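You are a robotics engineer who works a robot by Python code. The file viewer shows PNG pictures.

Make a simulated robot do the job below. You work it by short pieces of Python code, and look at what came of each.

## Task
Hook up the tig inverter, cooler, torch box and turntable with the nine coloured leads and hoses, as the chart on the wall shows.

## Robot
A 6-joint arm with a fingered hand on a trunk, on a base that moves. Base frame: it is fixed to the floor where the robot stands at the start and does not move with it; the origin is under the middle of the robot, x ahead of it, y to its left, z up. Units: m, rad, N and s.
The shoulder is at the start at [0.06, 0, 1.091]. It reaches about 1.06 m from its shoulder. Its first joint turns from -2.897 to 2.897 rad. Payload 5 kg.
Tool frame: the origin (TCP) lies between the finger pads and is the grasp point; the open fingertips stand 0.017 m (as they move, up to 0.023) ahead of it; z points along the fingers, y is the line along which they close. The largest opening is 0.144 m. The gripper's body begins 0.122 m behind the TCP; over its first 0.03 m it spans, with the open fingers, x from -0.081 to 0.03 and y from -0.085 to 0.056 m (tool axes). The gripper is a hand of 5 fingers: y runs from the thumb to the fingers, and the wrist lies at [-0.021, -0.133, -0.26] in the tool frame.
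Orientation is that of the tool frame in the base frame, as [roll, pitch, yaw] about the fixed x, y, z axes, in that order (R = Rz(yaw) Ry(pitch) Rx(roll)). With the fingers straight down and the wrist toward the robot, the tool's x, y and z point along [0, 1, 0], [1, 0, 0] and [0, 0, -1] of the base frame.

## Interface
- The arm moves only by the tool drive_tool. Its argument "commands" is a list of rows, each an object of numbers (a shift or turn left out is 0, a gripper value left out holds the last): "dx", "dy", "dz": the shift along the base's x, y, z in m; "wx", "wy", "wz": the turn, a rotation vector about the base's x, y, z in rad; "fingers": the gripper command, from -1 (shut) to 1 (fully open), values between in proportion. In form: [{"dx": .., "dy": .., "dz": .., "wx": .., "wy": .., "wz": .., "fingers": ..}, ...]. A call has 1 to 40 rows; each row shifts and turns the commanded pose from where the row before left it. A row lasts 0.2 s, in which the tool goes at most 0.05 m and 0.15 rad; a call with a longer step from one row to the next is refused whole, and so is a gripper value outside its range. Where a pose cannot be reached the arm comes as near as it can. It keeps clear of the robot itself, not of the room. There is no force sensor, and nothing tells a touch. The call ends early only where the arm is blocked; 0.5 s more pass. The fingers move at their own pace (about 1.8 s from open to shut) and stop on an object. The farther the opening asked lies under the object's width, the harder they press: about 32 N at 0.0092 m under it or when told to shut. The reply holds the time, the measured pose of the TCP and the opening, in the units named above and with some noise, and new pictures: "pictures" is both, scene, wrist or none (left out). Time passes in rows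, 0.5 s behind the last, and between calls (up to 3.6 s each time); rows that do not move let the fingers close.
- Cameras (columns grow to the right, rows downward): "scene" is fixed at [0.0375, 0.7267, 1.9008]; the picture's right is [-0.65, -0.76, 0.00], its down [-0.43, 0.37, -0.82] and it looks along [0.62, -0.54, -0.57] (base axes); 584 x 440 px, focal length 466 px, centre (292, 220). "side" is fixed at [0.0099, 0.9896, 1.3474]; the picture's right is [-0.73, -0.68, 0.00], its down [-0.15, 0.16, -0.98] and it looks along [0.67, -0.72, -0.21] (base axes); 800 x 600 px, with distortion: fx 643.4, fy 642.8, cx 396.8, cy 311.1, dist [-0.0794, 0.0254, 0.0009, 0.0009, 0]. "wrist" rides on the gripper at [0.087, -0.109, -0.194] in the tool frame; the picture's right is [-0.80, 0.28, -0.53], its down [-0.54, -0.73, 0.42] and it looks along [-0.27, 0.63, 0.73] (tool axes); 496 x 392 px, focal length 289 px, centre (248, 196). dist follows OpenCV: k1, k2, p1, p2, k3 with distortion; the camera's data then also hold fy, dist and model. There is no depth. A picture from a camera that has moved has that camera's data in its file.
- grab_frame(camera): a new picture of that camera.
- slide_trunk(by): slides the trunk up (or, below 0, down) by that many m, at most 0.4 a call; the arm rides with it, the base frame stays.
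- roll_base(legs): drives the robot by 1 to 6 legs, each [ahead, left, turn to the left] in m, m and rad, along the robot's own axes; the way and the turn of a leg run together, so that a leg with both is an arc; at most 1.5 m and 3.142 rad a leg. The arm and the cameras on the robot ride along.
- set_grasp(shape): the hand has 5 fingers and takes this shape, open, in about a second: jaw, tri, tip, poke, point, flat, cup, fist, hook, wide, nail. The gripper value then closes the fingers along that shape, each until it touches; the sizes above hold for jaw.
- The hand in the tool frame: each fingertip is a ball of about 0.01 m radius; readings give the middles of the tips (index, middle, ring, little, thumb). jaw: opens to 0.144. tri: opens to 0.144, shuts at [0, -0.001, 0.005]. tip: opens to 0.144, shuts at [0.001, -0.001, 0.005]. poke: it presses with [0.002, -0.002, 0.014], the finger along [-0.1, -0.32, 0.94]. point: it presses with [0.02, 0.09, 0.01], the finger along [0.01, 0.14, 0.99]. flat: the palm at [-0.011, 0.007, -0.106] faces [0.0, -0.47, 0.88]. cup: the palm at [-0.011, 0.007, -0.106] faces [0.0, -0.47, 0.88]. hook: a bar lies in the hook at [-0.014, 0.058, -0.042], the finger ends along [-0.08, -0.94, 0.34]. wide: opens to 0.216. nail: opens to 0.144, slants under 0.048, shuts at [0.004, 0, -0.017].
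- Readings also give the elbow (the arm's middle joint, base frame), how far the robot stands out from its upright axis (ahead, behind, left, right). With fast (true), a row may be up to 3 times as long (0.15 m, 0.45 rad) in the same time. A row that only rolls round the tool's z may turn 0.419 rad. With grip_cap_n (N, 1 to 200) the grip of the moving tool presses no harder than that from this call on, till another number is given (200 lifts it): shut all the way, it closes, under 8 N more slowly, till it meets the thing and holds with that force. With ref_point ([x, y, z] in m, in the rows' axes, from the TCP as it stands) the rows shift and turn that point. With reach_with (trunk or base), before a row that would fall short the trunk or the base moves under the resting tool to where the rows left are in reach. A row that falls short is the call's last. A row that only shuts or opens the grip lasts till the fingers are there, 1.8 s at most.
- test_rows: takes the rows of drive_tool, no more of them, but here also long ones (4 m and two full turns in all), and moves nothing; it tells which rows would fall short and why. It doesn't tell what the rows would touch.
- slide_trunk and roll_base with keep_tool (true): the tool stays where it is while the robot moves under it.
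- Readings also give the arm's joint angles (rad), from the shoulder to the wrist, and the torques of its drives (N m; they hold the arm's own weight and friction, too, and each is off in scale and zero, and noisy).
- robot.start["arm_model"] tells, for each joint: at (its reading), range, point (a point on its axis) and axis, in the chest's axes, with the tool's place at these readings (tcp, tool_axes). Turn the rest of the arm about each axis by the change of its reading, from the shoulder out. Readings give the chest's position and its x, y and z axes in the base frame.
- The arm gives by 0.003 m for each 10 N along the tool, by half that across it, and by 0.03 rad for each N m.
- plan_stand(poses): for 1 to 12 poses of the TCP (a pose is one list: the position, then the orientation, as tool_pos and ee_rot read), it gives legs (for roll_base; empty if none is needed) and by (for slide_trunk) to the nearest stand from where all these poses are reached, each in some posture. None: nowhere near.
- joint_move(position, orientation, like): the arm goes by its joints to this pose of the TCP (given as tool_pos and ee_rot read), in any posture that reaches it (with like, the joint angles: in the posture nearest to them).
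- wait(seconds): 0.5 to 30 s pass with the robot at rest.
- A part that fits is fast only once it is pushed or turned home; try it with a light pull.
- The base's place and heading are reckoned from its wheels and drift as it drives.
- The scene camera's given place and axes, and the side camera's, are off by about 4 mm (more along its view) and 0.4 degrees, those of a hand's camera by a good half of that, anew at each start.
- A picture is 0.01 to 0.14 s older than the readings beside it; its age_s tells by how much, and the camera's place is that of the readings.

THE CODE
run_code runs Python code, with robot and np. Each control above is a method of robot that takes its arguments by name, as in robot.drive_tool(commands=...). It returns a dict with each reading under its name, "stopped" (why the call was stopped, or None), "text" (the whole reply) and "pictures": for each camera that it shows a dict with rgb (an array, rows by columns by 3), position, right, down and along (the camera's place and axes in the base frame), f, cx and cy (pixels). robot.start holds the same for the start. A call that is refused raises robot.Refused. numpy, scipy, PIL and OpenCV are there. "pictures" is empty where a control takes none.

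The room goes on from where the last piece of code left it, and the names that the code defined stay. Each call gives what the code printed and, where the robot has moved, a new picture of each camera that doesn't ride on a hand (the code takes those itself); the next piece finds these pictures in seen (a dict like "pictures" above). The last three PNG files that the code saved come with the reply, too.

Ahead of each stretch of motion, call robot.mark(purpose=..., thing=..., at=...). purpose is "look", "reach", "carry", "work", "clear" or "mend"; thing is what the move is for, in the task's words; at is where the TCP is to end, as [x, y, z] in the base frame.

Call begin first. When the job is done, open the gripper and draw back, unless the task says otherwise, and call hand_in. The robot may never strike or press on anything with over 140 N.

Request:
begin()

```text
The code runs in /workdir/runs/start0.
time: 0.0
tool_pos: [0.4185, -0.1883, 1.2293]
ee_rot: [3.14, -0.002, 1.572]
finger_gap: 0.1437
shape: jaw
fingertips: [[0.0088, 0.0808, 0.0051], [-0.0159, 0.0812, 0.0057], [-0.039, 0.0833, 0.0], [-0.0605, 0.0798, -0.0247], [0.0001, -0.0824, 0.003]]
joint angles: [0.752, -0.4, 0.0, 1.923, 0.079, 1.367, -1.227]
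joint torques: [0.06, -10.81, 0.17, -17.0, 1.84, -0.66, 0.01]
elbow: [-0.0163, 0.0667, 1.431]
trunk travel left (down, up): [-0.5, 0.09]
robot x, y, heading: [-0.0023, -0.0013, 0.001]
stands out: [0.525, 0.319, 0.319, 0.319]
chest position: [0.0003, -0.0001, 1.0912]
chest axes: [[1.0, 0.0, -0.0001], [0.0, 1.0, -0.0001], [0.0001, 0.0001, 1.0]]
at 0 s; pictures: scene, side
```

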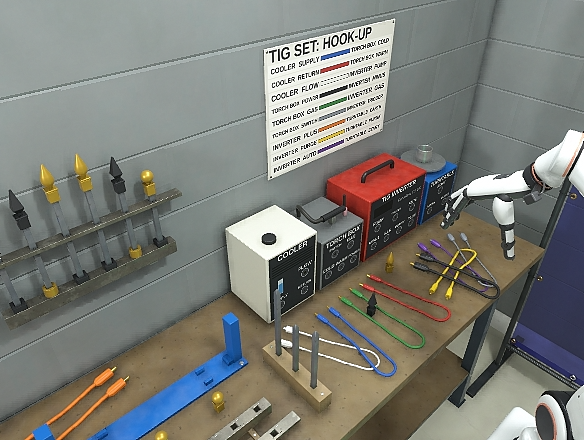

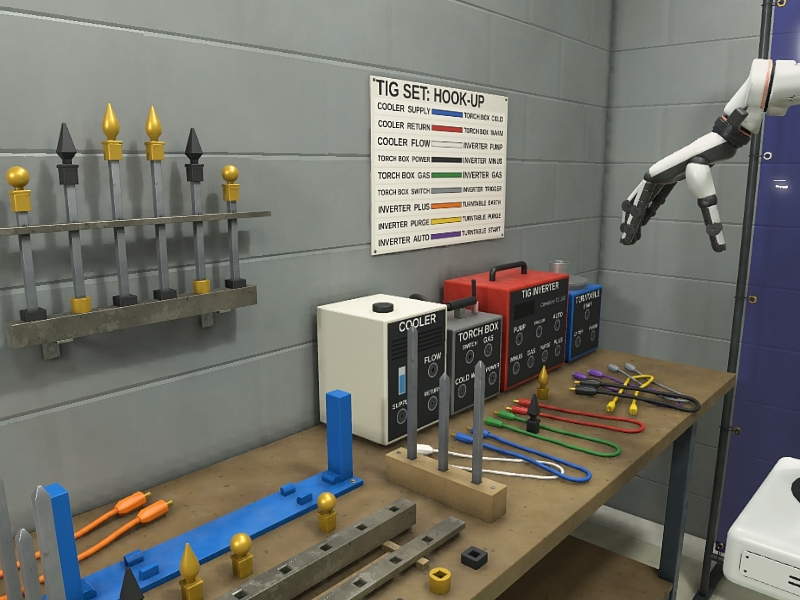

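```python
import cv2, json, os
from PIL import Image
print(robot.start.keys())
for k,v in robot.start.items():
    if k not in('pictures','text'): print(k,v)
for k,p in robot.start['pictures'].items():
    print(k,{a:b for a,b in p.items() if a!='rgb'})
s=robot.grab_frame(camera='side'); print(s.keys())
w=robot.grab_frame(camera='wrist')
print({a:b for a,b in w['pictures']['wrist'].items() if a!='rgb'})
def save(rgb,name,box=None,k=1):
    im=Image.fromarray(np.asarray(rgb).astype(np.uint8))
    if box: im=im.crop(box)
    if k!=1: im=im.resize((int(im.width*k),int(im.height*k)),Image.LANCZOS)
    im.save(name)
save(s['pictures']['side']['rgb'],'a.png',(360,60,520,270),5)
save(s['pictures']['side']['rgb'],'b.png',(370,260,740,500),4)
save(w['pictures']['wrist']['rgb'],'c.png',None,2)
print(os.getcwd())
```

```text
dict_keys(['stopped', 'text', 'time', 'tool_pos', 'ee_rot', 'finger_gap', 'shape', 'fingertips', 'joint angles', 'joint torques', 'elbow', 'trunk travel left (down, up)', 'robot x, y, heading', 'stands out', 'chest position', 'chest axes', 'pictures', 'arm_model'])
stopped None
time 0.0
tool_pos [0.4185, -0.1883, 1.2293]
ee_rot [3.14, -0.002, 1.572]
finger_gap 0.1437
shape jaw
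fingertips [[0.0088, 0.0808, 0.0051], [-0.0159, 0.0812, 0.0057], [-0.039, 0.0833, 0.0], [-0.0605, 0.0798, -0.0247], [0.0001, -0.0824, 0.003]]
joint angles [0.752, -0.4, 0.0, 1.923, 0.079, 1.367, -1.227]
joint torques [0.06, -10.81, 0.17, -17.0, 1.84, -0.66, 0.01]
elbow [-0.0163, 0.0667, 1.431]
trunk travel left (down, up) [-0.5, 0.09]
robot x, y, heading [-0.0023, -0.0013, 0.001]
stands out [0.525, 0.319, 0.319, 0.319]
chest position [0.0003, -0.0001, 1.0912]
chest axes [[1.0, 0.0, -0.0001], [0.0, 1.0, -0.0001], [0.0001, 0.0001, 1.0]]
arm_model {'at': [0.75171, -0.39881, 0.0, 1.92405, 0.07924, 1.36572, -1.22732], 'range': [[-2.86234, 2.86234], [-1.46608, 2.05949], [0.0, 0.0], [0.03491, 2.56563], [-2.86234, 2.86234], [-2.86234, 2.86234], [-3.00197, 3.00197]], 'point': [[0.0599, -0.0001, -0.1714], [0.0599, -0.0001, 0.0002], [0.0298, 0.028, 0.098], [-0.0142, 0.0691, 0.3414], [0.0803, -0.0193, 0.3865], [0.2839, -0.2096, 0.3992], [0.3261, -0.2096, 0.3433]], 'axis': [[0.0001, 0.0001, -1.0], [0.6829, 0.7305, 0.0001], [0.0, 0.0, 0.0], [0.6829, 0.7305, 0.0001], [0.7298, -0.6822, 0.0457], [0.9522, 0.2915, 0.0914], [0.602, 0.0, -0.7985]], 'slides': [False, False, False, False, False, False, False], 'tcp': [0.4173, -0.1883, 0.1391], 'tool_axes': [[0.0001, 1.0, 0.0001], [1.0, -0.0001, 0.0002], [0.0002, 0.0001, -1.0]]}
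scene {'position': array([0.0375, 0.7267, 1.9008]), 'right': array([-0.6546, -0.756 ,  0.    ]), 'down': array([-0.4318,  0.3739, -0.8208]), 'along': array([ 0.6205, -0.5373, -0.5712]), 'f': 466.3, 'cx': 292.0, 'cy': 220.0, 'age_s': 0.062}
wrist {'position': array([ 0.3097, -0.1007,  1.424 ]), 'right': array([ 0.2824, -0.7964,  0.5349]), 'down': array([-0.7249, -0.5424, -0.4247]), 'along': array([ 0.6284, -0.2677, -0.7304]), 'f': 289.1, 'cx': 248.0, 'cy': 196.0, 'age_s': 0.022}
side {'position': array([0.0099, 0.9896, 1.3474]), 'right': array([-0.7325, -0.6808,  0.    ]), 'down': array([-0.1459,  0.1569, -0.9768]), 'along': array([ 0.665 , -0.7154, -0.2142]), 'f': 643.4, 'cx': 396.8, 'cy': 311.1, 'fy': 642.8, 'dist': array([-0.0794,  0.0254,  0.0009,  0.0009,  0.    ]), 'model': 'radial', 'age_s': 0.043}
dict_keys(['stopped', 'text', 'taken', 'pictures'])
{'position': array([ 0.3097, -0.1007,  1.424 ]), 'right': array([ 0.2824, -0.7964,  0.5349]), 'down': array([-0.7249, -0.5424, -0.4247]), 'along': array([ 0.6284, -0.2677, -0.7304]), 'f': 289.1, 'cx': 248.0, 'cy': 196.0, 'age_s': 0.022}
/workdir/runs/start0
at 0 s; pictures: a.png, b.png, c.png
```

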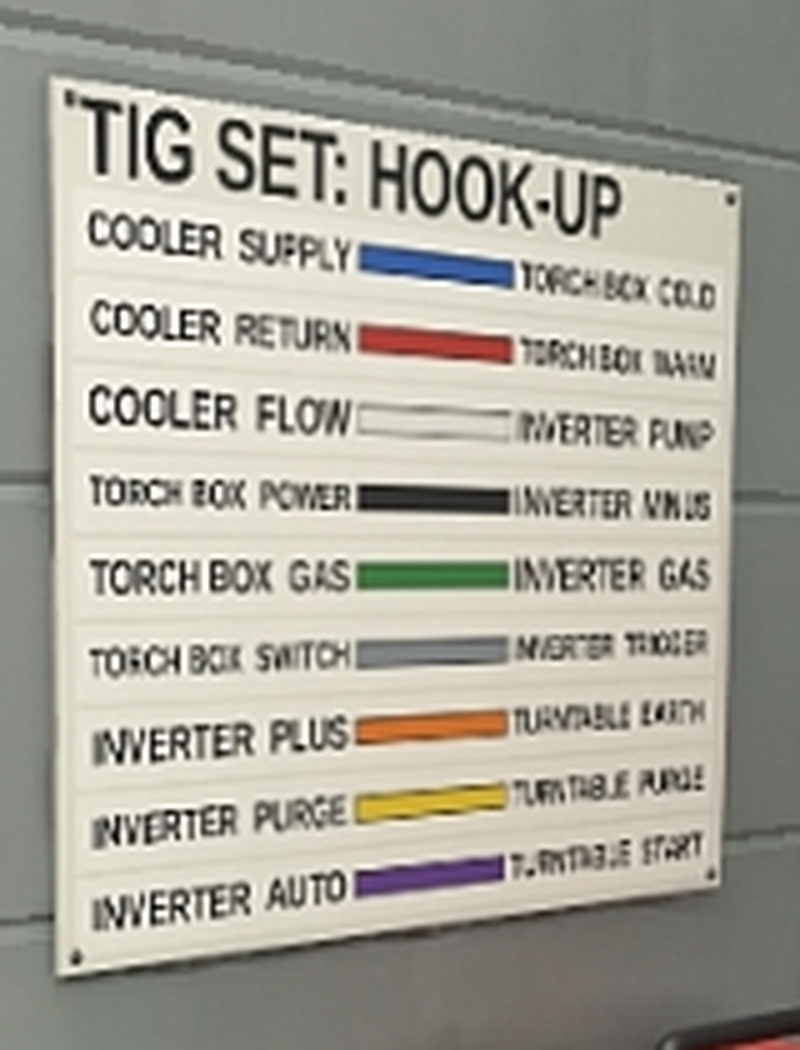

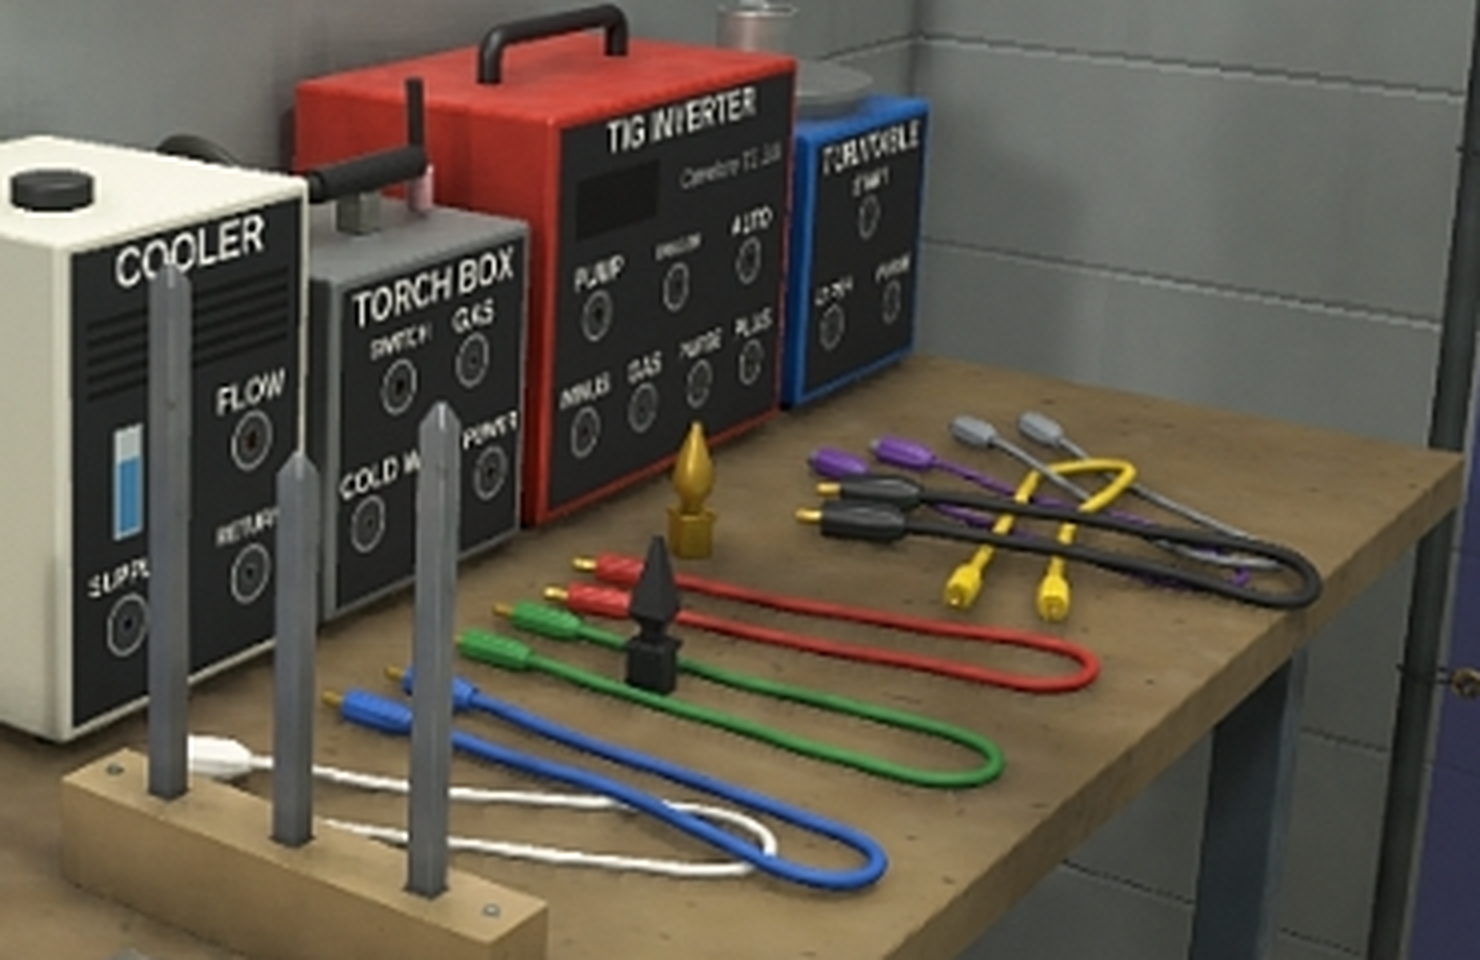

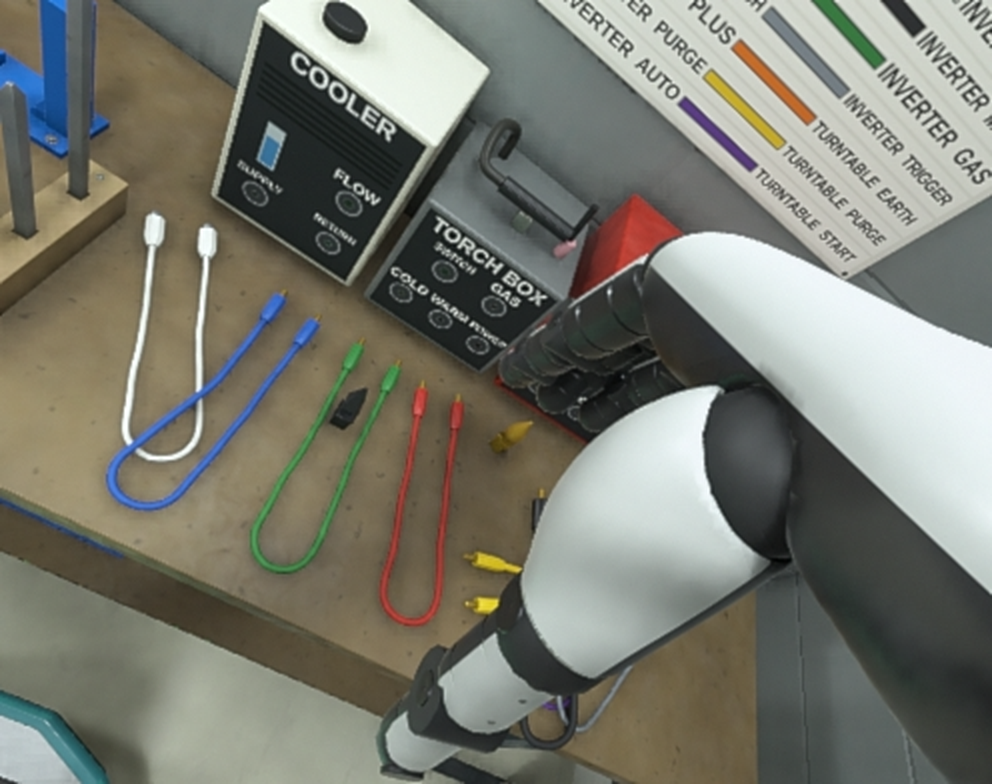

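```python
from scipy.spatial.transform import Rotation as Rot
from scipy.optimize import least_squares
from PIL import ImageDraw
import time, pickle
def grab(cam,n=6):
    acc=None
    for i in range(n):
        p=robot.grab_frame(camera=cam)['pictures'][cam]
        a=np.asarray(p['rgb']).astype(float)
        acc=a if acc is None else acc+a
    p=dict(p); p['rgb']=np.clip(acc/n,0,255).astype(np.uint8); p['f32']=(acc/n).astype(np.float32)
    return p
def camR(p):
    R=np.stack([p['right'],p['down'],p['along']]).astype(float)
    U,S,Vt=np.linalg.svd(R); return U@Vt
def Kd(p):
    K=np.array([[p['f'],0,p['cx']],[0,p.get('fy',p['f']),p['cy']],[0,0,1.]])
    d=np.array(p.get('dist',np.zeros(5)),float); return K,d
def proj(p,X):
    X=np.atleast_2d(np.asarray(X,float)); K,d=Kd(p)
    Xc=(X-p['position'])@camR(p).T
    uv,_=cv2.projectPoints(Xc.reshape(-1,1,3),np.zeros(3),np.zeros(3),K,d)
    return uv.reshape(-1,2)
def ray(p,uv):
    K,d=Kd(p)
    n=cv2.undistortPoints(np.array(uv,float).reshape(-1,1,2),K,d).reshape(2)
    v=camR(p).T@np.array([n[0],n[1],1.]); return np.array(p['position'],float),v/np.linalg.norm(v)
def onz(p,uv,z):
    o,v=ray(p,uv); return o+v*(z-o[2])/v[2]
def onx(p,uv,x):
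    o,v=ray(p,uv); return o+v*(x-o[0])/v[0]
def tri(*obs):
    A=np.zeros((3,3));b=np.zeros(3);rs=[]
    for p,uv in obs:
        o,v=ray(p,uv);M=np.eye(3)-np.outer(v,v);A+=M;b+=M@o;rs.append((o,M))
    X=np.linalg.solve(A,b)
    return X,[round(float(np.linalg.norm(M@(X-o))),4) for o,M in rs]
def zoom(p,box,k,name,marks=None,grid=10):
    # continuous pixel coords: pixel i spans [i,i+1]
    im=Image.fromarray(p['rgb']).crop(box); im=im.resize((int(im.width*k),int(im.height*k)),Image.BICUBIC)
    d=ImageDraw.Draw(im)
    if grid:
        for x in range((box[0]//grid+1)*grid,box[2],grid):
            d.line([((x-box[0])*k,0),((x-box[0])*k,6)],fill=(0,255,255))
            if x%(2*grid)==0:d.text(((x-box[0])*k-8,7),str(x),fill=(0,255,255))
        for y in range((box[1]//grid+1)*grid,box[3],grid):
            d.line([(0,(y-box[1])*k),(6,(y-box[1])*k)],fill=(0,255,255))
            if y%(2*grid)==0:d.text((8,(y-box[1])*k-5),str(y),fill=(0,255,255))
    if marks is not None:
        for u,v in marks:
            x=(u-box[0])*k;y=(v-box[1])*k
            d.line([(x-4,y),(x+4,y)],fill=(255,0,255));d.line([(x,y-4),(x,y+4)],fill=(255,0,255))
    im.save(name)
np.set_printoptions(precision=4,suppress=True,linewidth=160)
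t0=time.time()
S0=grab('side',10);C0=grab('scene',10);W0=grab('wrist',10)
print(time.time()-t0)
zoom(S0,(380,270,620,450),6,'a.png')
zoom(C0,(250,170,510,390),5,'b.png')
zoom(W0,(40,60,320,330),5,'c.png')
```

```text
15.243729591369629
at 0 s; pictures: a.png, b.png, c.png
```

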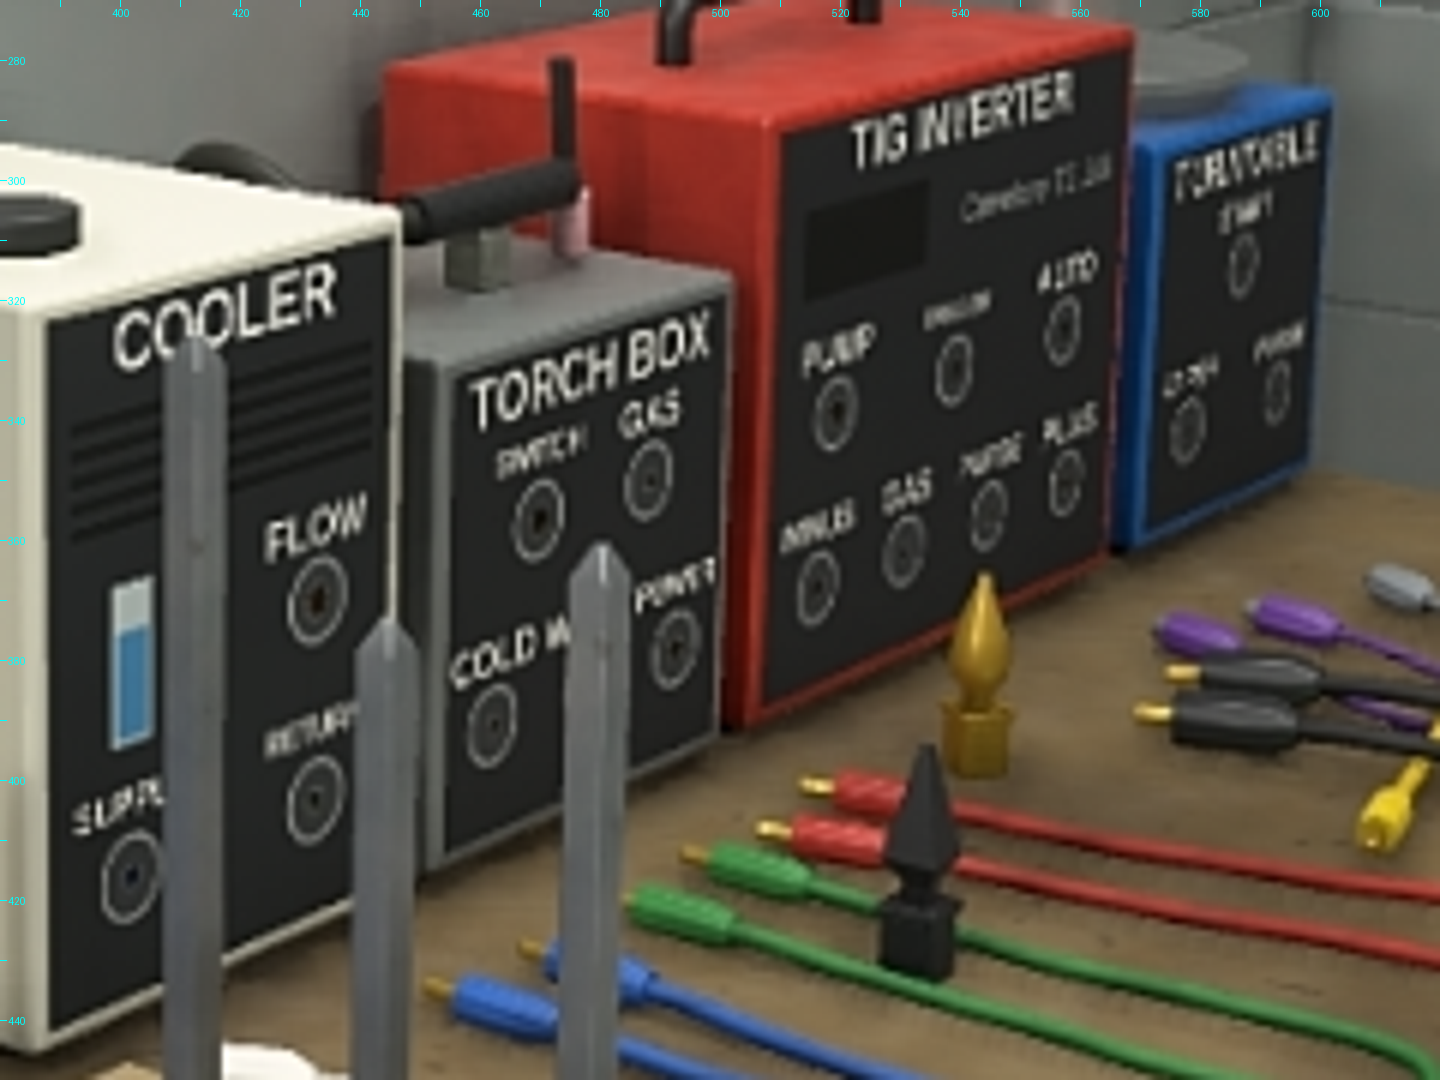

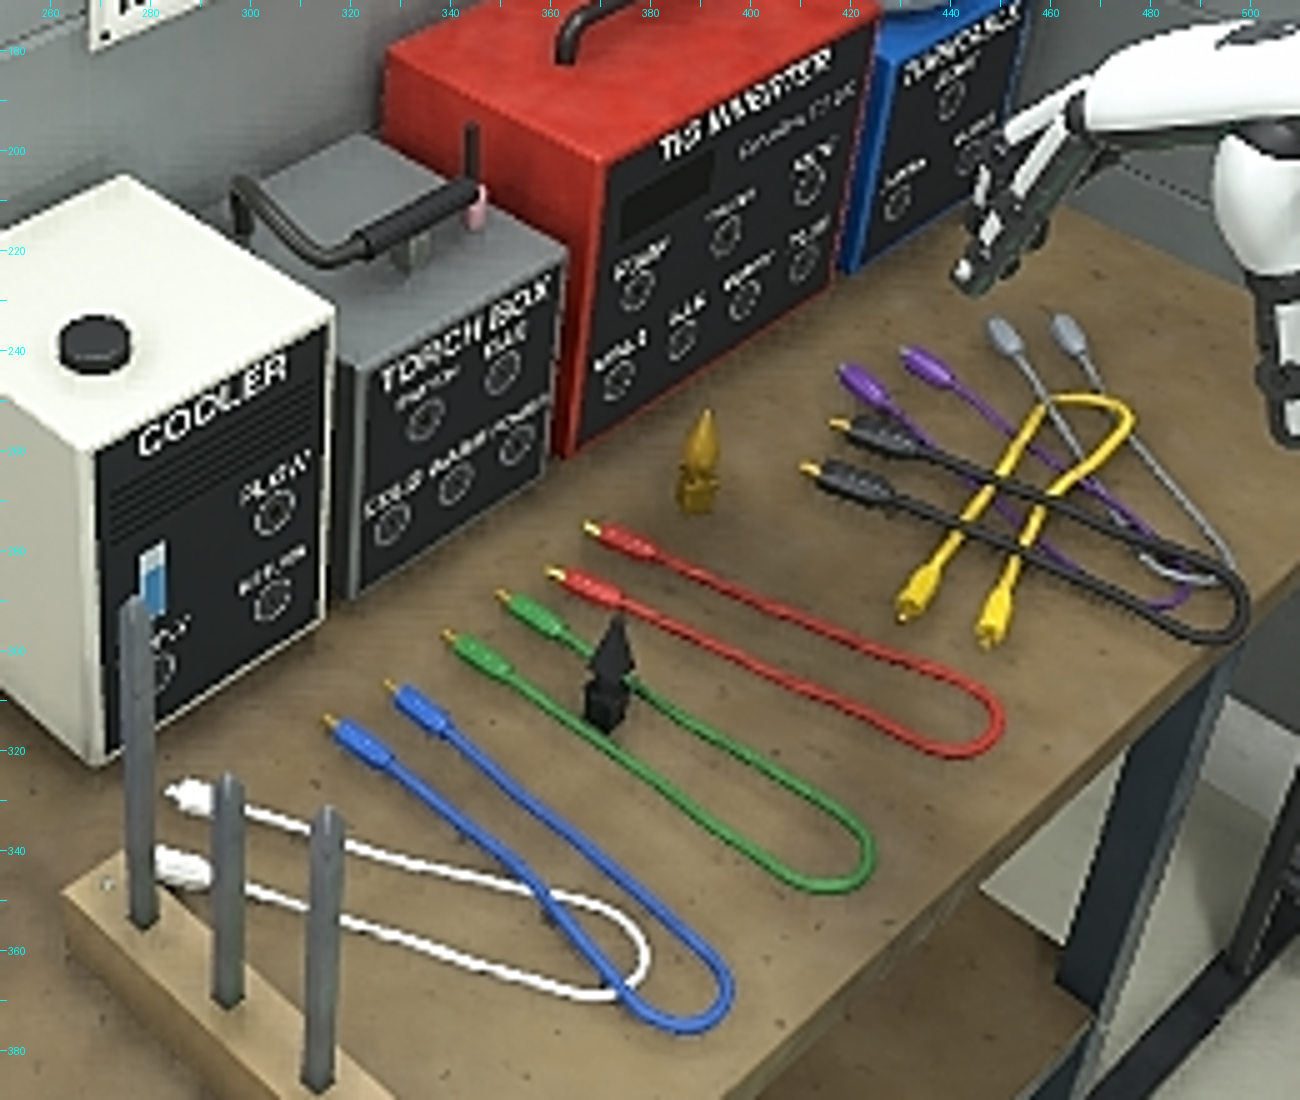

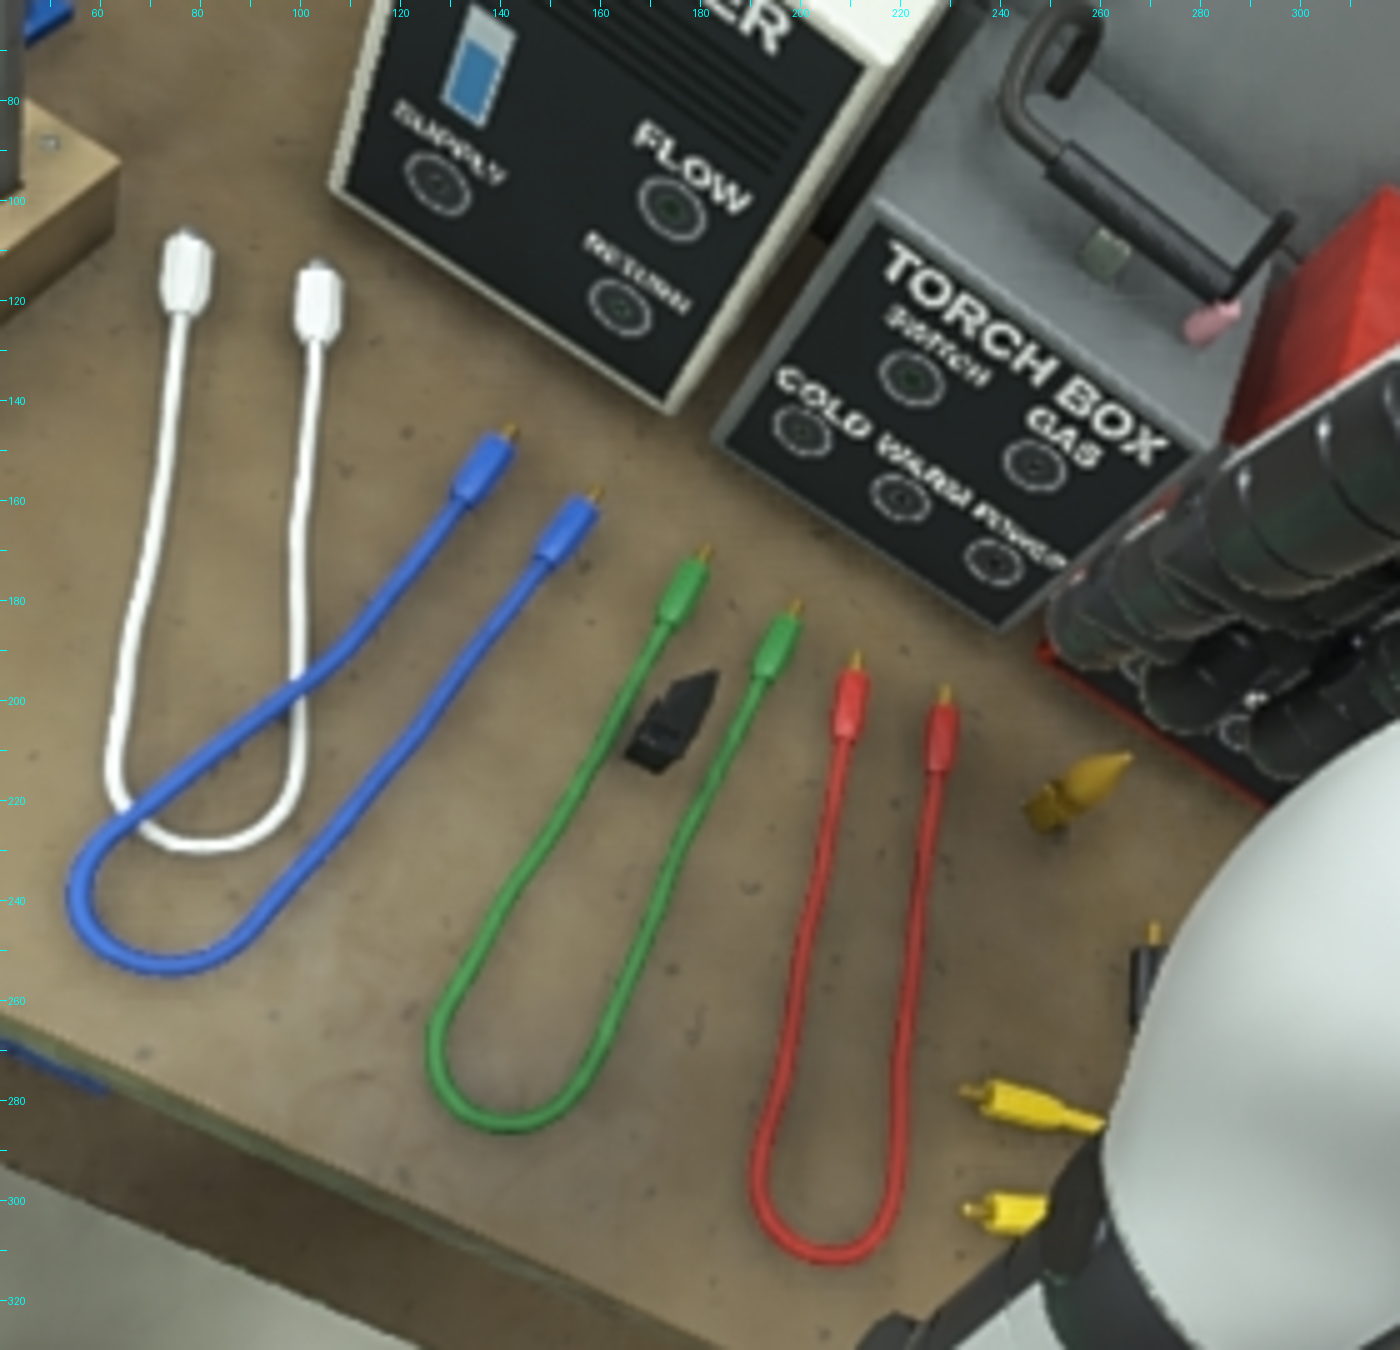

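```python
fs=lambda u,v:(380+u/6,270+v/6); fc=lambda u,v:(250+u/5,170+v/5); fw=lambda u,v:(40+u/5,60+v/5)
obsS=dict(SUPPLY=(130,878),FLOW=(317,600),RETURN=(314,800),SWITCH=(538,520),TGAS=(648,479),COLD=(492,725),POWER=(675,648),PUMP=(835,412),TRIGGER=(954,371),AUTO=(1063,330),MINUS=(817,589),IGAS=(904,551),IPURGE=(988,515),PLUS=(1066,483),START=(1242,265),EARTH=(1187,430),TPURGE=(1277,392),
 b1tip=(426,988),b2tip=(521,946),g1tip=(622,899),g2tip=(682,851),r1tip=(758,828),r2tip=(803,784),k1tip=(1136,712),k2tip=(1168,672),goldtop=(985,572),blktop=(928,745))
obsC=dict(FLOW=(273,512),RETURN=(271,601),SWITCH=(425,420),TGAS=(502,373),COLD=(390,526),WARM=(455,484),POWER=(517,445),PUMP=(637,290),TRIGGER=(726,237),AUTO=(808,187),MINUS=(618,382),IGAS=(682,341),IPURGE=(744,301),PLUS=(803,263),START=(950,99),EARTH=(897,202),TPURGE=(970,157),
 b1tip=(325,717),b2tip=(386,682),g1tip=(444,633),g2tip=(498,593),r1tip=(547,570),r2tip=(585,525),k1tip=(802,466),k2tip=(832,424),goldtop=(708,410),blktop=(619,614))
obsW=dict(SUPPLY=(438,184),FLOW=(672,207),RETURN=(620,307),SWITCH=(912,378),TGAS=(1035,465),COLD=(802,431),WARM=(900,497),POWER=(995,561),
 b1tip=(514,426),b2tip=(600,487),g1tip=(708,547),g2tip=(798,601),r1tip=(858,652),r2tip=(946,687),k1tip=(1155,922),goldtop=(1132,755),blktop=(717,672))
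P0={}
for k in list(dict.fromkeys(list(obsS)+list(obsC))):
    o=[]
    if k in obsS:o.append((S0,fs(*obsS[k])))
    if k in obsC:o.append((C0,fc(*obsC[k])))
    if k in obsW:o.append((W0,fw(*obsW[k])))
    X,e=tri(*o);P0[k]=X;print(k,X,e)
zoom(S0,(540,340,740,440),7,'a.png')
zoom(S0,(0,380,540,600),2.8,'b.png',grid=20)
zoom(C0,(0,280,350,440),4,'c.png')
```

```text
SUPPLY [0.8455 0.0757 0.8548] [0.0003, 0.0003]
FLOW [ 0.8472 -0.0252  0.9313] [0.001, 0.0014, 0.0006]
RETURN [ 0.8473 -0.0253  0.8555] [0.0009, 0.0012, 0.0006]
SWITCH [ 0.8502 -0.1617  0.9308] [0.0016, 0.0023, 0.0009]
TGAS [ 0.8522 -0.2374  0.9306] [0.0016, 0.0022, 0.0008]
COLD [ 0.8495 -0.1342  0.8552] [0.0012, 0.0016, 0.0006]
POWER [ 0.8521 -0.26    0.8552] [0.0017, 0.0025, 0.001]
PUMP [ 0.86   -0.3867  0.9269] [0.0017, 0.0017]
TRIGGER [ 0.8626 -0.4895  0.9252] [0.002, 0.002]
AUTO [ 0.8635 -0.5886  0.9264] [0.0019, 0.0019]
MINUS [ 0.8574 -0.3745  0.8513] [0.0018, 0.0018]
IGAS [ 0.8592 -0.4483  0.8514] [0.0021, 0.0021]
IPURGE [ 0.861  -0.5238  0.8513] [0.002, 0.002]
PLUS [ 0.8639 -0.6008  0.8498] [0.002, 0.002]
START [ 0.8707 -0.7838  0.9242] [0.0023, 0.0023]
EARTH [ 0.8676 -0.7289  0.8496] [0.0022, 0.0022]
TPURGE [ 0.8698 -0.8332  0.8487] [0.003, 0.003]
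b1tip [ 0.7862 -0.0159  0.8038] [0.0019, 0.0024, 0.0008]
b2tip [ 0.7826 -0.0666  0.8049] [0.0019, 0.0024, 0.0007]
g1tip [ 0.7868 -0.1282  0.8052] [0.0028, 0.0014, 0.0018]
g2tip [ 0.7925 -0.1827  0.805 ] [0.0021, 0.0023, 0.0007]
r1tip [ 0.7861 -0.2247  0.8046] [0.0019, 0.0025, 0.0009]
r2tip [ 0.7997 -0.2783  0.8049] [0.0022, 0.003, 0.0012]
k1tip [ 0.7405 -0.4453  0.8059] [0.0025, 0.0035, 0.0011]
k2tip [ 0.7575 -0.5061  0.8037] [0.0025, 0.0025]
goldtop [ 0.7713 -0.3644  0.8802] [0.002, 0.0028, 0.0013]
blktop [ 0.6735 -0.1574  0.8846] [0.0023, 0.0035, 0.0018]
WARM [ 0.8465 -0.1952  0.8602] [0.0004, 0.0004]
at 0 s; pictures: a.png, b.png, c.png
```

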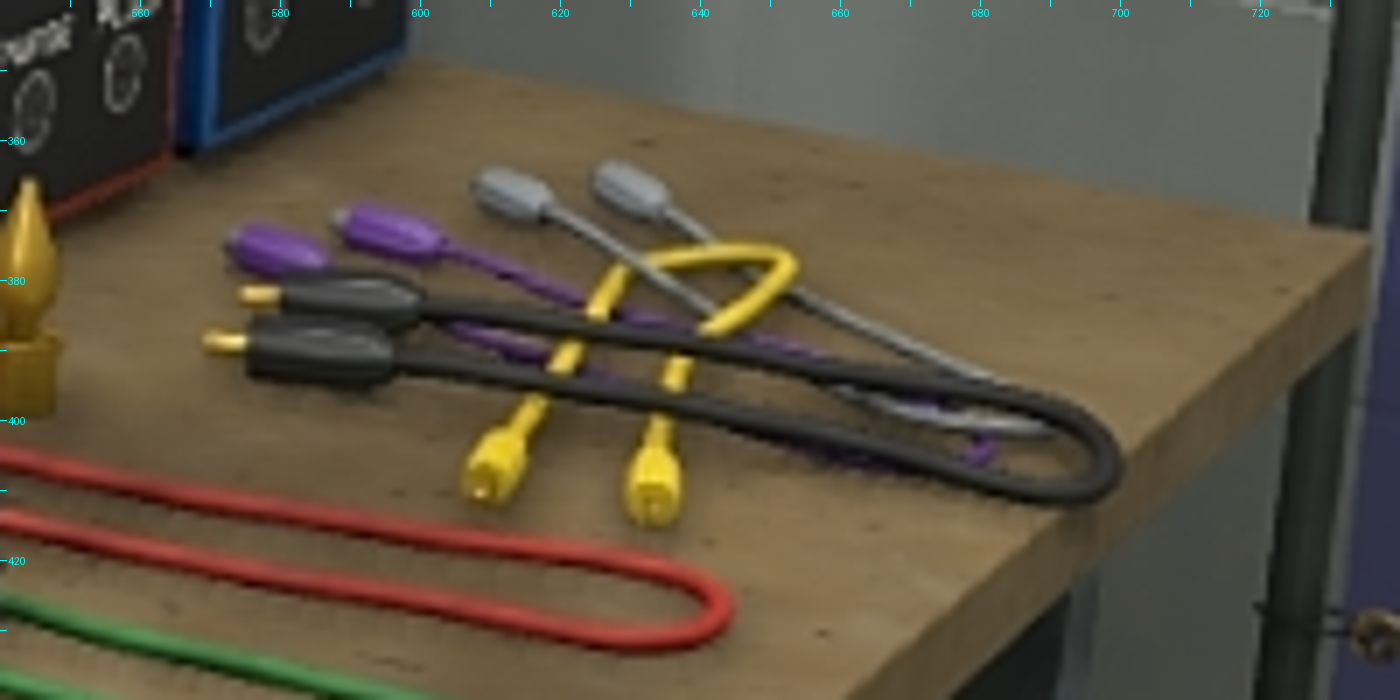

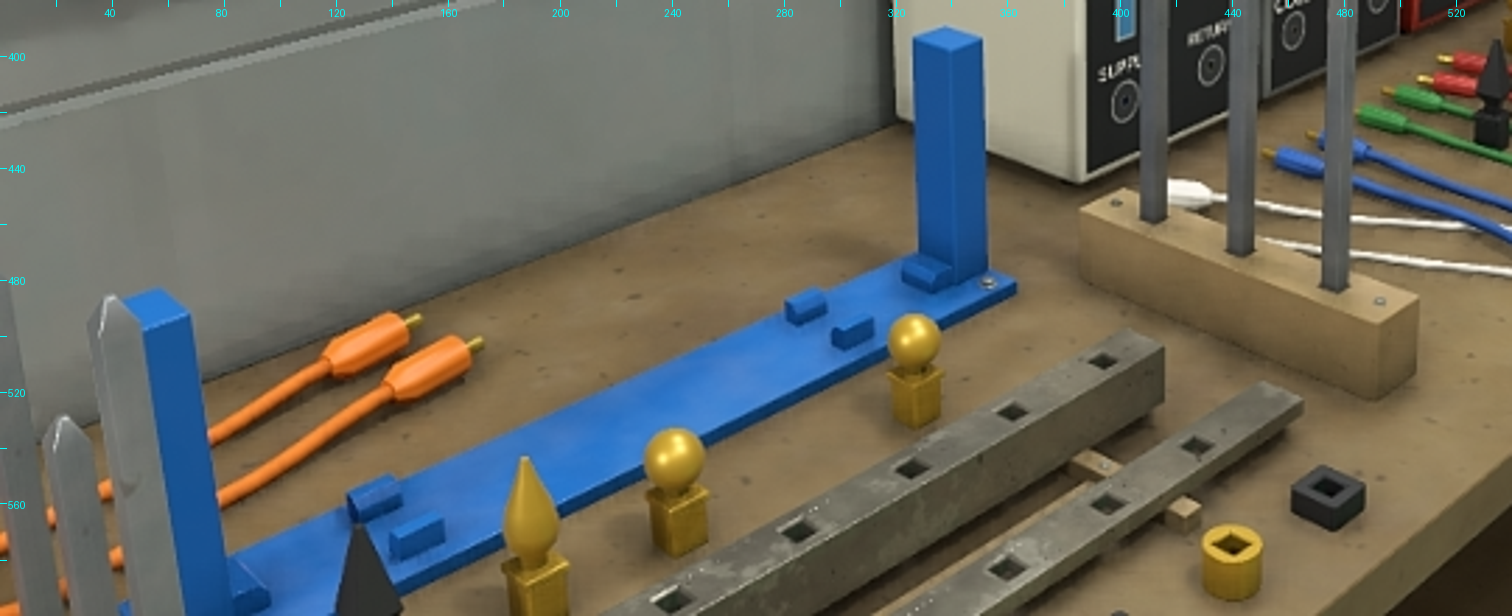

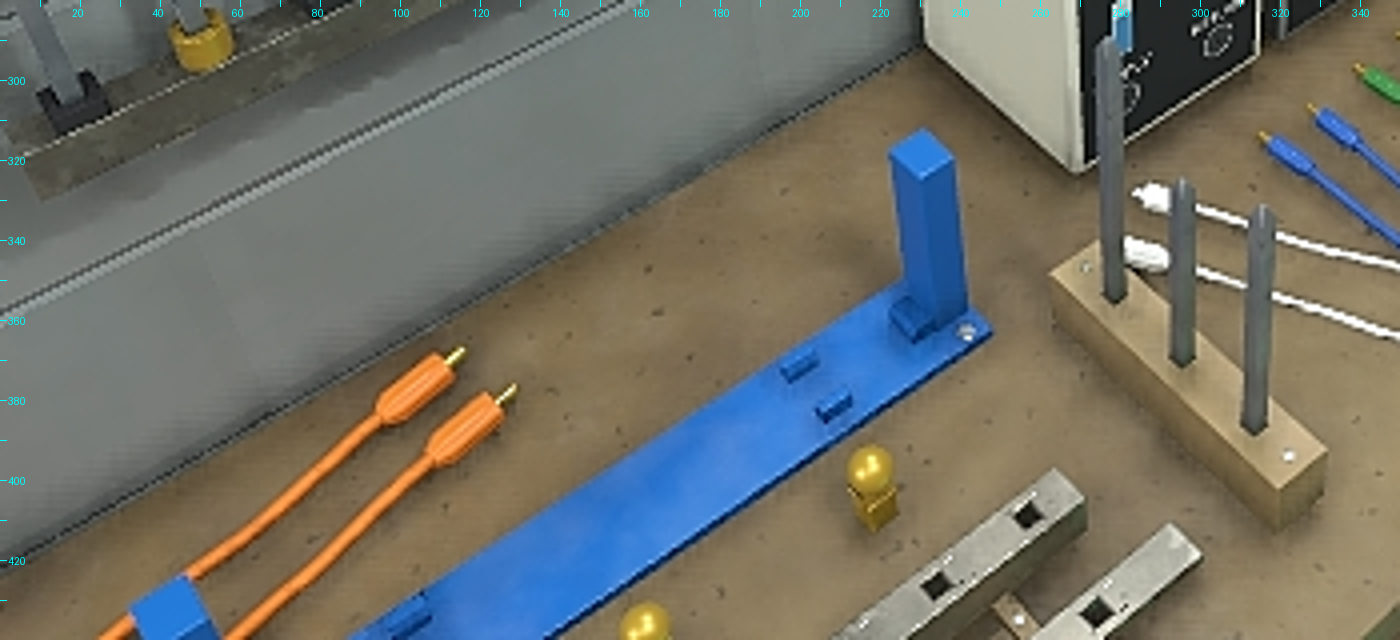

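```python
def pert(p,x):
    q=dict(p); R=camR(p)@Rot.from_rotvec(x[3:6]).as_matrix().T
    q['position']=np.array(p['position'])+x[:3]; q['right'],q['down'],q['along']=R; return q
# more tie points
fs2=lambda u,v:(0+u/2.8,380+v/2.8); fc2=lambda u,v:(0+u/4,280+v/4); fw0=lambda u,v:(u/2,v/2)
OB={}
for k in P0:
    o=[]
    if k in obsS:o.append((0,fs(*obsS[k])))
    if k in obsC:o.append((1,fc(*obsC[k])))
    if k in obsW:o.append((2,fw(*obsW[k])))
    OB[k]=o
OB['o1tip']=[(0,fs2(421,319)),(1,fc2(465,350))]
OB['o2tip']=[(0,fs2(482,342)),(1,fc2(516,387))]
OB['scr1']=[(0,fs2(1117,203)),(1,fc2(1086,267)),(2,fw(50,143))]
OB['scr2']=[(0,fs2(1380,301)),(1,fc2(1289,456))]
OB['scr3']=[(0,fs2(989,283)),(1,fc2(967,332)),(2,fw0(51,139))]
OB['ball']=[(0,fs2(915,340)),(1,fc2(870,468))]
OB['h1']=[(0,fs2(1103,360)),(1,fc2(1030,514))]
OB['h2']=[(0,fs2(1013,411)),(1,fc2(935,584))]
cams0=[S0,C0,W0]
names=list(OB)
X0=np.array([tri(*[(cams0[i],uv) for i,uv in OB[k]])[0] for k in names])
low=['SUPPLY','RETURN','COLD','WARM','POWER','MINUS','IGAS','IPURGE','PLUS','EARTH','TPURGE']; up=['FLOW','SWITCH','TGAS','PUMP','TRIGGER','AUTO','START']
def res(x):
    cs=[pert(cams0[i],x[6*i:6*i+6]) for i in range(3)]
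    X=x[18:].reshape(-1,3); r=[]
    for j,k in enumerate(names):
        for i,uv in OB[k]: r+=list((proj(cs[i],X[j])[0]-uv)/0.3)
    for i,s in enumerate([1,1,0.6]):
        r+=list(x[6*i:6*i+3]/(0.003*s))+list(x[6*i+3:6*i+6]/(0.005*s))
    for grp in (low,up):
        z=np.array([X[names.index(k),2] for k in grp]); r+=list((z-z.mean())/0.0005)
    return np.array(r)
sol=least_squares(res,np.r_[np.zeros(18),X0.ravel()])
print(sol.x[:18].reshape(3,6),np.sqrt(np.mean(sol.fun**2)))
P1={k:sol.x[18:].reshape(-1,3)[j] for j,k in enumerate(names)}
for k in P1: print(k,P1[k])
dS,dC,dW=sol.x[:18].reshape(3,6)
S1,C1,W1=[pert(cams0[i],sol.x[6*i:6*i+6]) for i in range(3)]
def ortho(p,xr,yr,z,res_,name=None,grid=0.05,marks=None):
    xs=np.arange(xr[1],xr[0],-res_);ys=np.arange(yr[1],yr[0],-res_)
    XX,YY=np.meshgrid(xs,ys,indexing='ij')
    Pw=np.stack([XX.ravel(),YY.ravel(),np.full(XX.size,z)],1)
    Xc=(Pw-p['position'])@camR(p).T; K,d=Kd(p)
    a=Xc[:,0]/Xc[:,2];b=Xc[:,1]/Xc[:,2];r2=a*a+b*b;g=1+d[0]*r2+d[1]*r2*r2
    u=(a*g+2*d[2]*a*b+d[3]*(r2+2*a*a))*K[0,0]+K[0,2]-0.5; v=(b*g+d[2]*(r2+2*b*b)+2*d[3]*a*b)*K[1,1]+K[1,2]-0.5
    u[Xc[:,2]<0]=-10
    im=cv2.remap(p['rgb'],u.reshape(XX.shape).astype(np.float32),v.reshape(XX.shape).astype(np.float32),cv2.INTER_CUBIC)
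    I=Image.fromarray(im);D=ImageDraw.Draw(I)
    if grid:
        for x in np.arange(np.ceil(xr[0]/grid)*grid,xr[1],grid):
            r=(xr[1]-x)/res_;D.text((2,r-5),'%.2f'%x,fill=(0,255,255))
            for y in np.arange(np.ceil(yr[0]/grid)*grid,yr[1],grid):
                c=(yr[1]-y)/res_;D.line([(c-2,r),(c+2,r)],fill=(0,255,255));D.line([(c,r-2),(c,r+2)],fill=(0,255,255))
        for y in np.arange(np.ceil(yr[0]/grid)*grid,yr[1],grid):
            D.text(((yr[1]-y)/res_-12,2),'%.2f'%y,fill=(0,255,255))
    if marks is not None:
        for m in marks:
            r=(xr[1]-m[0])/res_;c=(yr[1]-m[1])/res_;D.ellipse([c-3,r-3,c+3,r+3],outline=(255,0,255))
    if name:I.save(name)
    return I
ortho(C1,(0.3,1.15),(-1.0,0.35),0.805,0.0009,'a.png')
ortho(C1,(0.3,1.15),(0.0,1.3),0.805,0.0009,'b.png')
ortho(W1,(0.3,1.0),(-0.6,0.35),0.805,0.0007,'c.png')
```

```text
[[-0.0016  0.0032  0.0011 -0.0013 -0.0003 -0.0016]
 [ 0.0008 -0.0022 -0.0038  0.0005 -0.001   0.0009]
 [ 0.0003 -0.0003  0.001   0.0006  0.0007 -0.0005]] 0.5623057301816192
SUPPLY [0.8442 0.0751 0.8568]
FLOW [ 0.8462 -0.0249  0.9325]
RETURN [ 0.8462 -0.025   0.8569]
SWITCH [ 0.8488 -0.1609  0.9324]
TGAS [ 0.8506 -0.2364  0.9324]
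COLD [ 0.8481 -0.1336  0.8569]
POWER [ 0.8505 -0.259   0.857 ]
PUMP [ 0.8535 -0.3777  0.9324]
TRIGGER [ 0.8544 -0.4771  0.9323]
AUTO [ 0.8563 -0.5771  0.9324]
MINUS [ 0.8515 -0.3664  0.857 ]
IGAS [ 0.8533 -0.4398  0.857 ]
IPURGE [ 0.8549 -0.5146  0.857 ]
PLUS [ 0.8563 -0.5885  0.8569]
START [ 0.861  -0.7663  0.9323]
EARTH [ 0.8597 -0.715   0.8569]
TPURGE [ 0.8611 -0.8166  0.8569]
b1tip [ 0.7855 -0.0155  0.8049]
b2tip [ 0.7819 -0.0661  0.8062]
g1tip [ 0.7849 -0.1279  0.8067]
g2tip [ 0.7914 -0.1819  0.8067]
r1tip [ 0.7848 -0.2238  0.8063]
r2tip [ 0.7982 -0.277   0.8067]
k1tip [ 0.7387 -0.4431  0.8085]
k2tip [ 0.7518 -0.4962  0.8102]
goldtop [ 0.7693 -0.3625  0.8825]
blktop [ 0.6724 -0.1564  0.8858]
WARM [ 0.8494 -0.196   0.857 ]
o1tip [0.9975 0.5499 0.8083]
o2tip [0.9466 0.5362 0.8069]
scr1 [0.7428 0.1937 0.848 ]
scr2 [0.5376 0.1928 0.8507]
scr3 [0.7791 0.2745 0.8087]
ball [0.7085 0.3979 0.8447]
h1 [0.6175 0.3408 0.8439]
h2 [0.6156 0.4121 0.8448]
at 0 s; pictures: a.png, b.png, c.png
```

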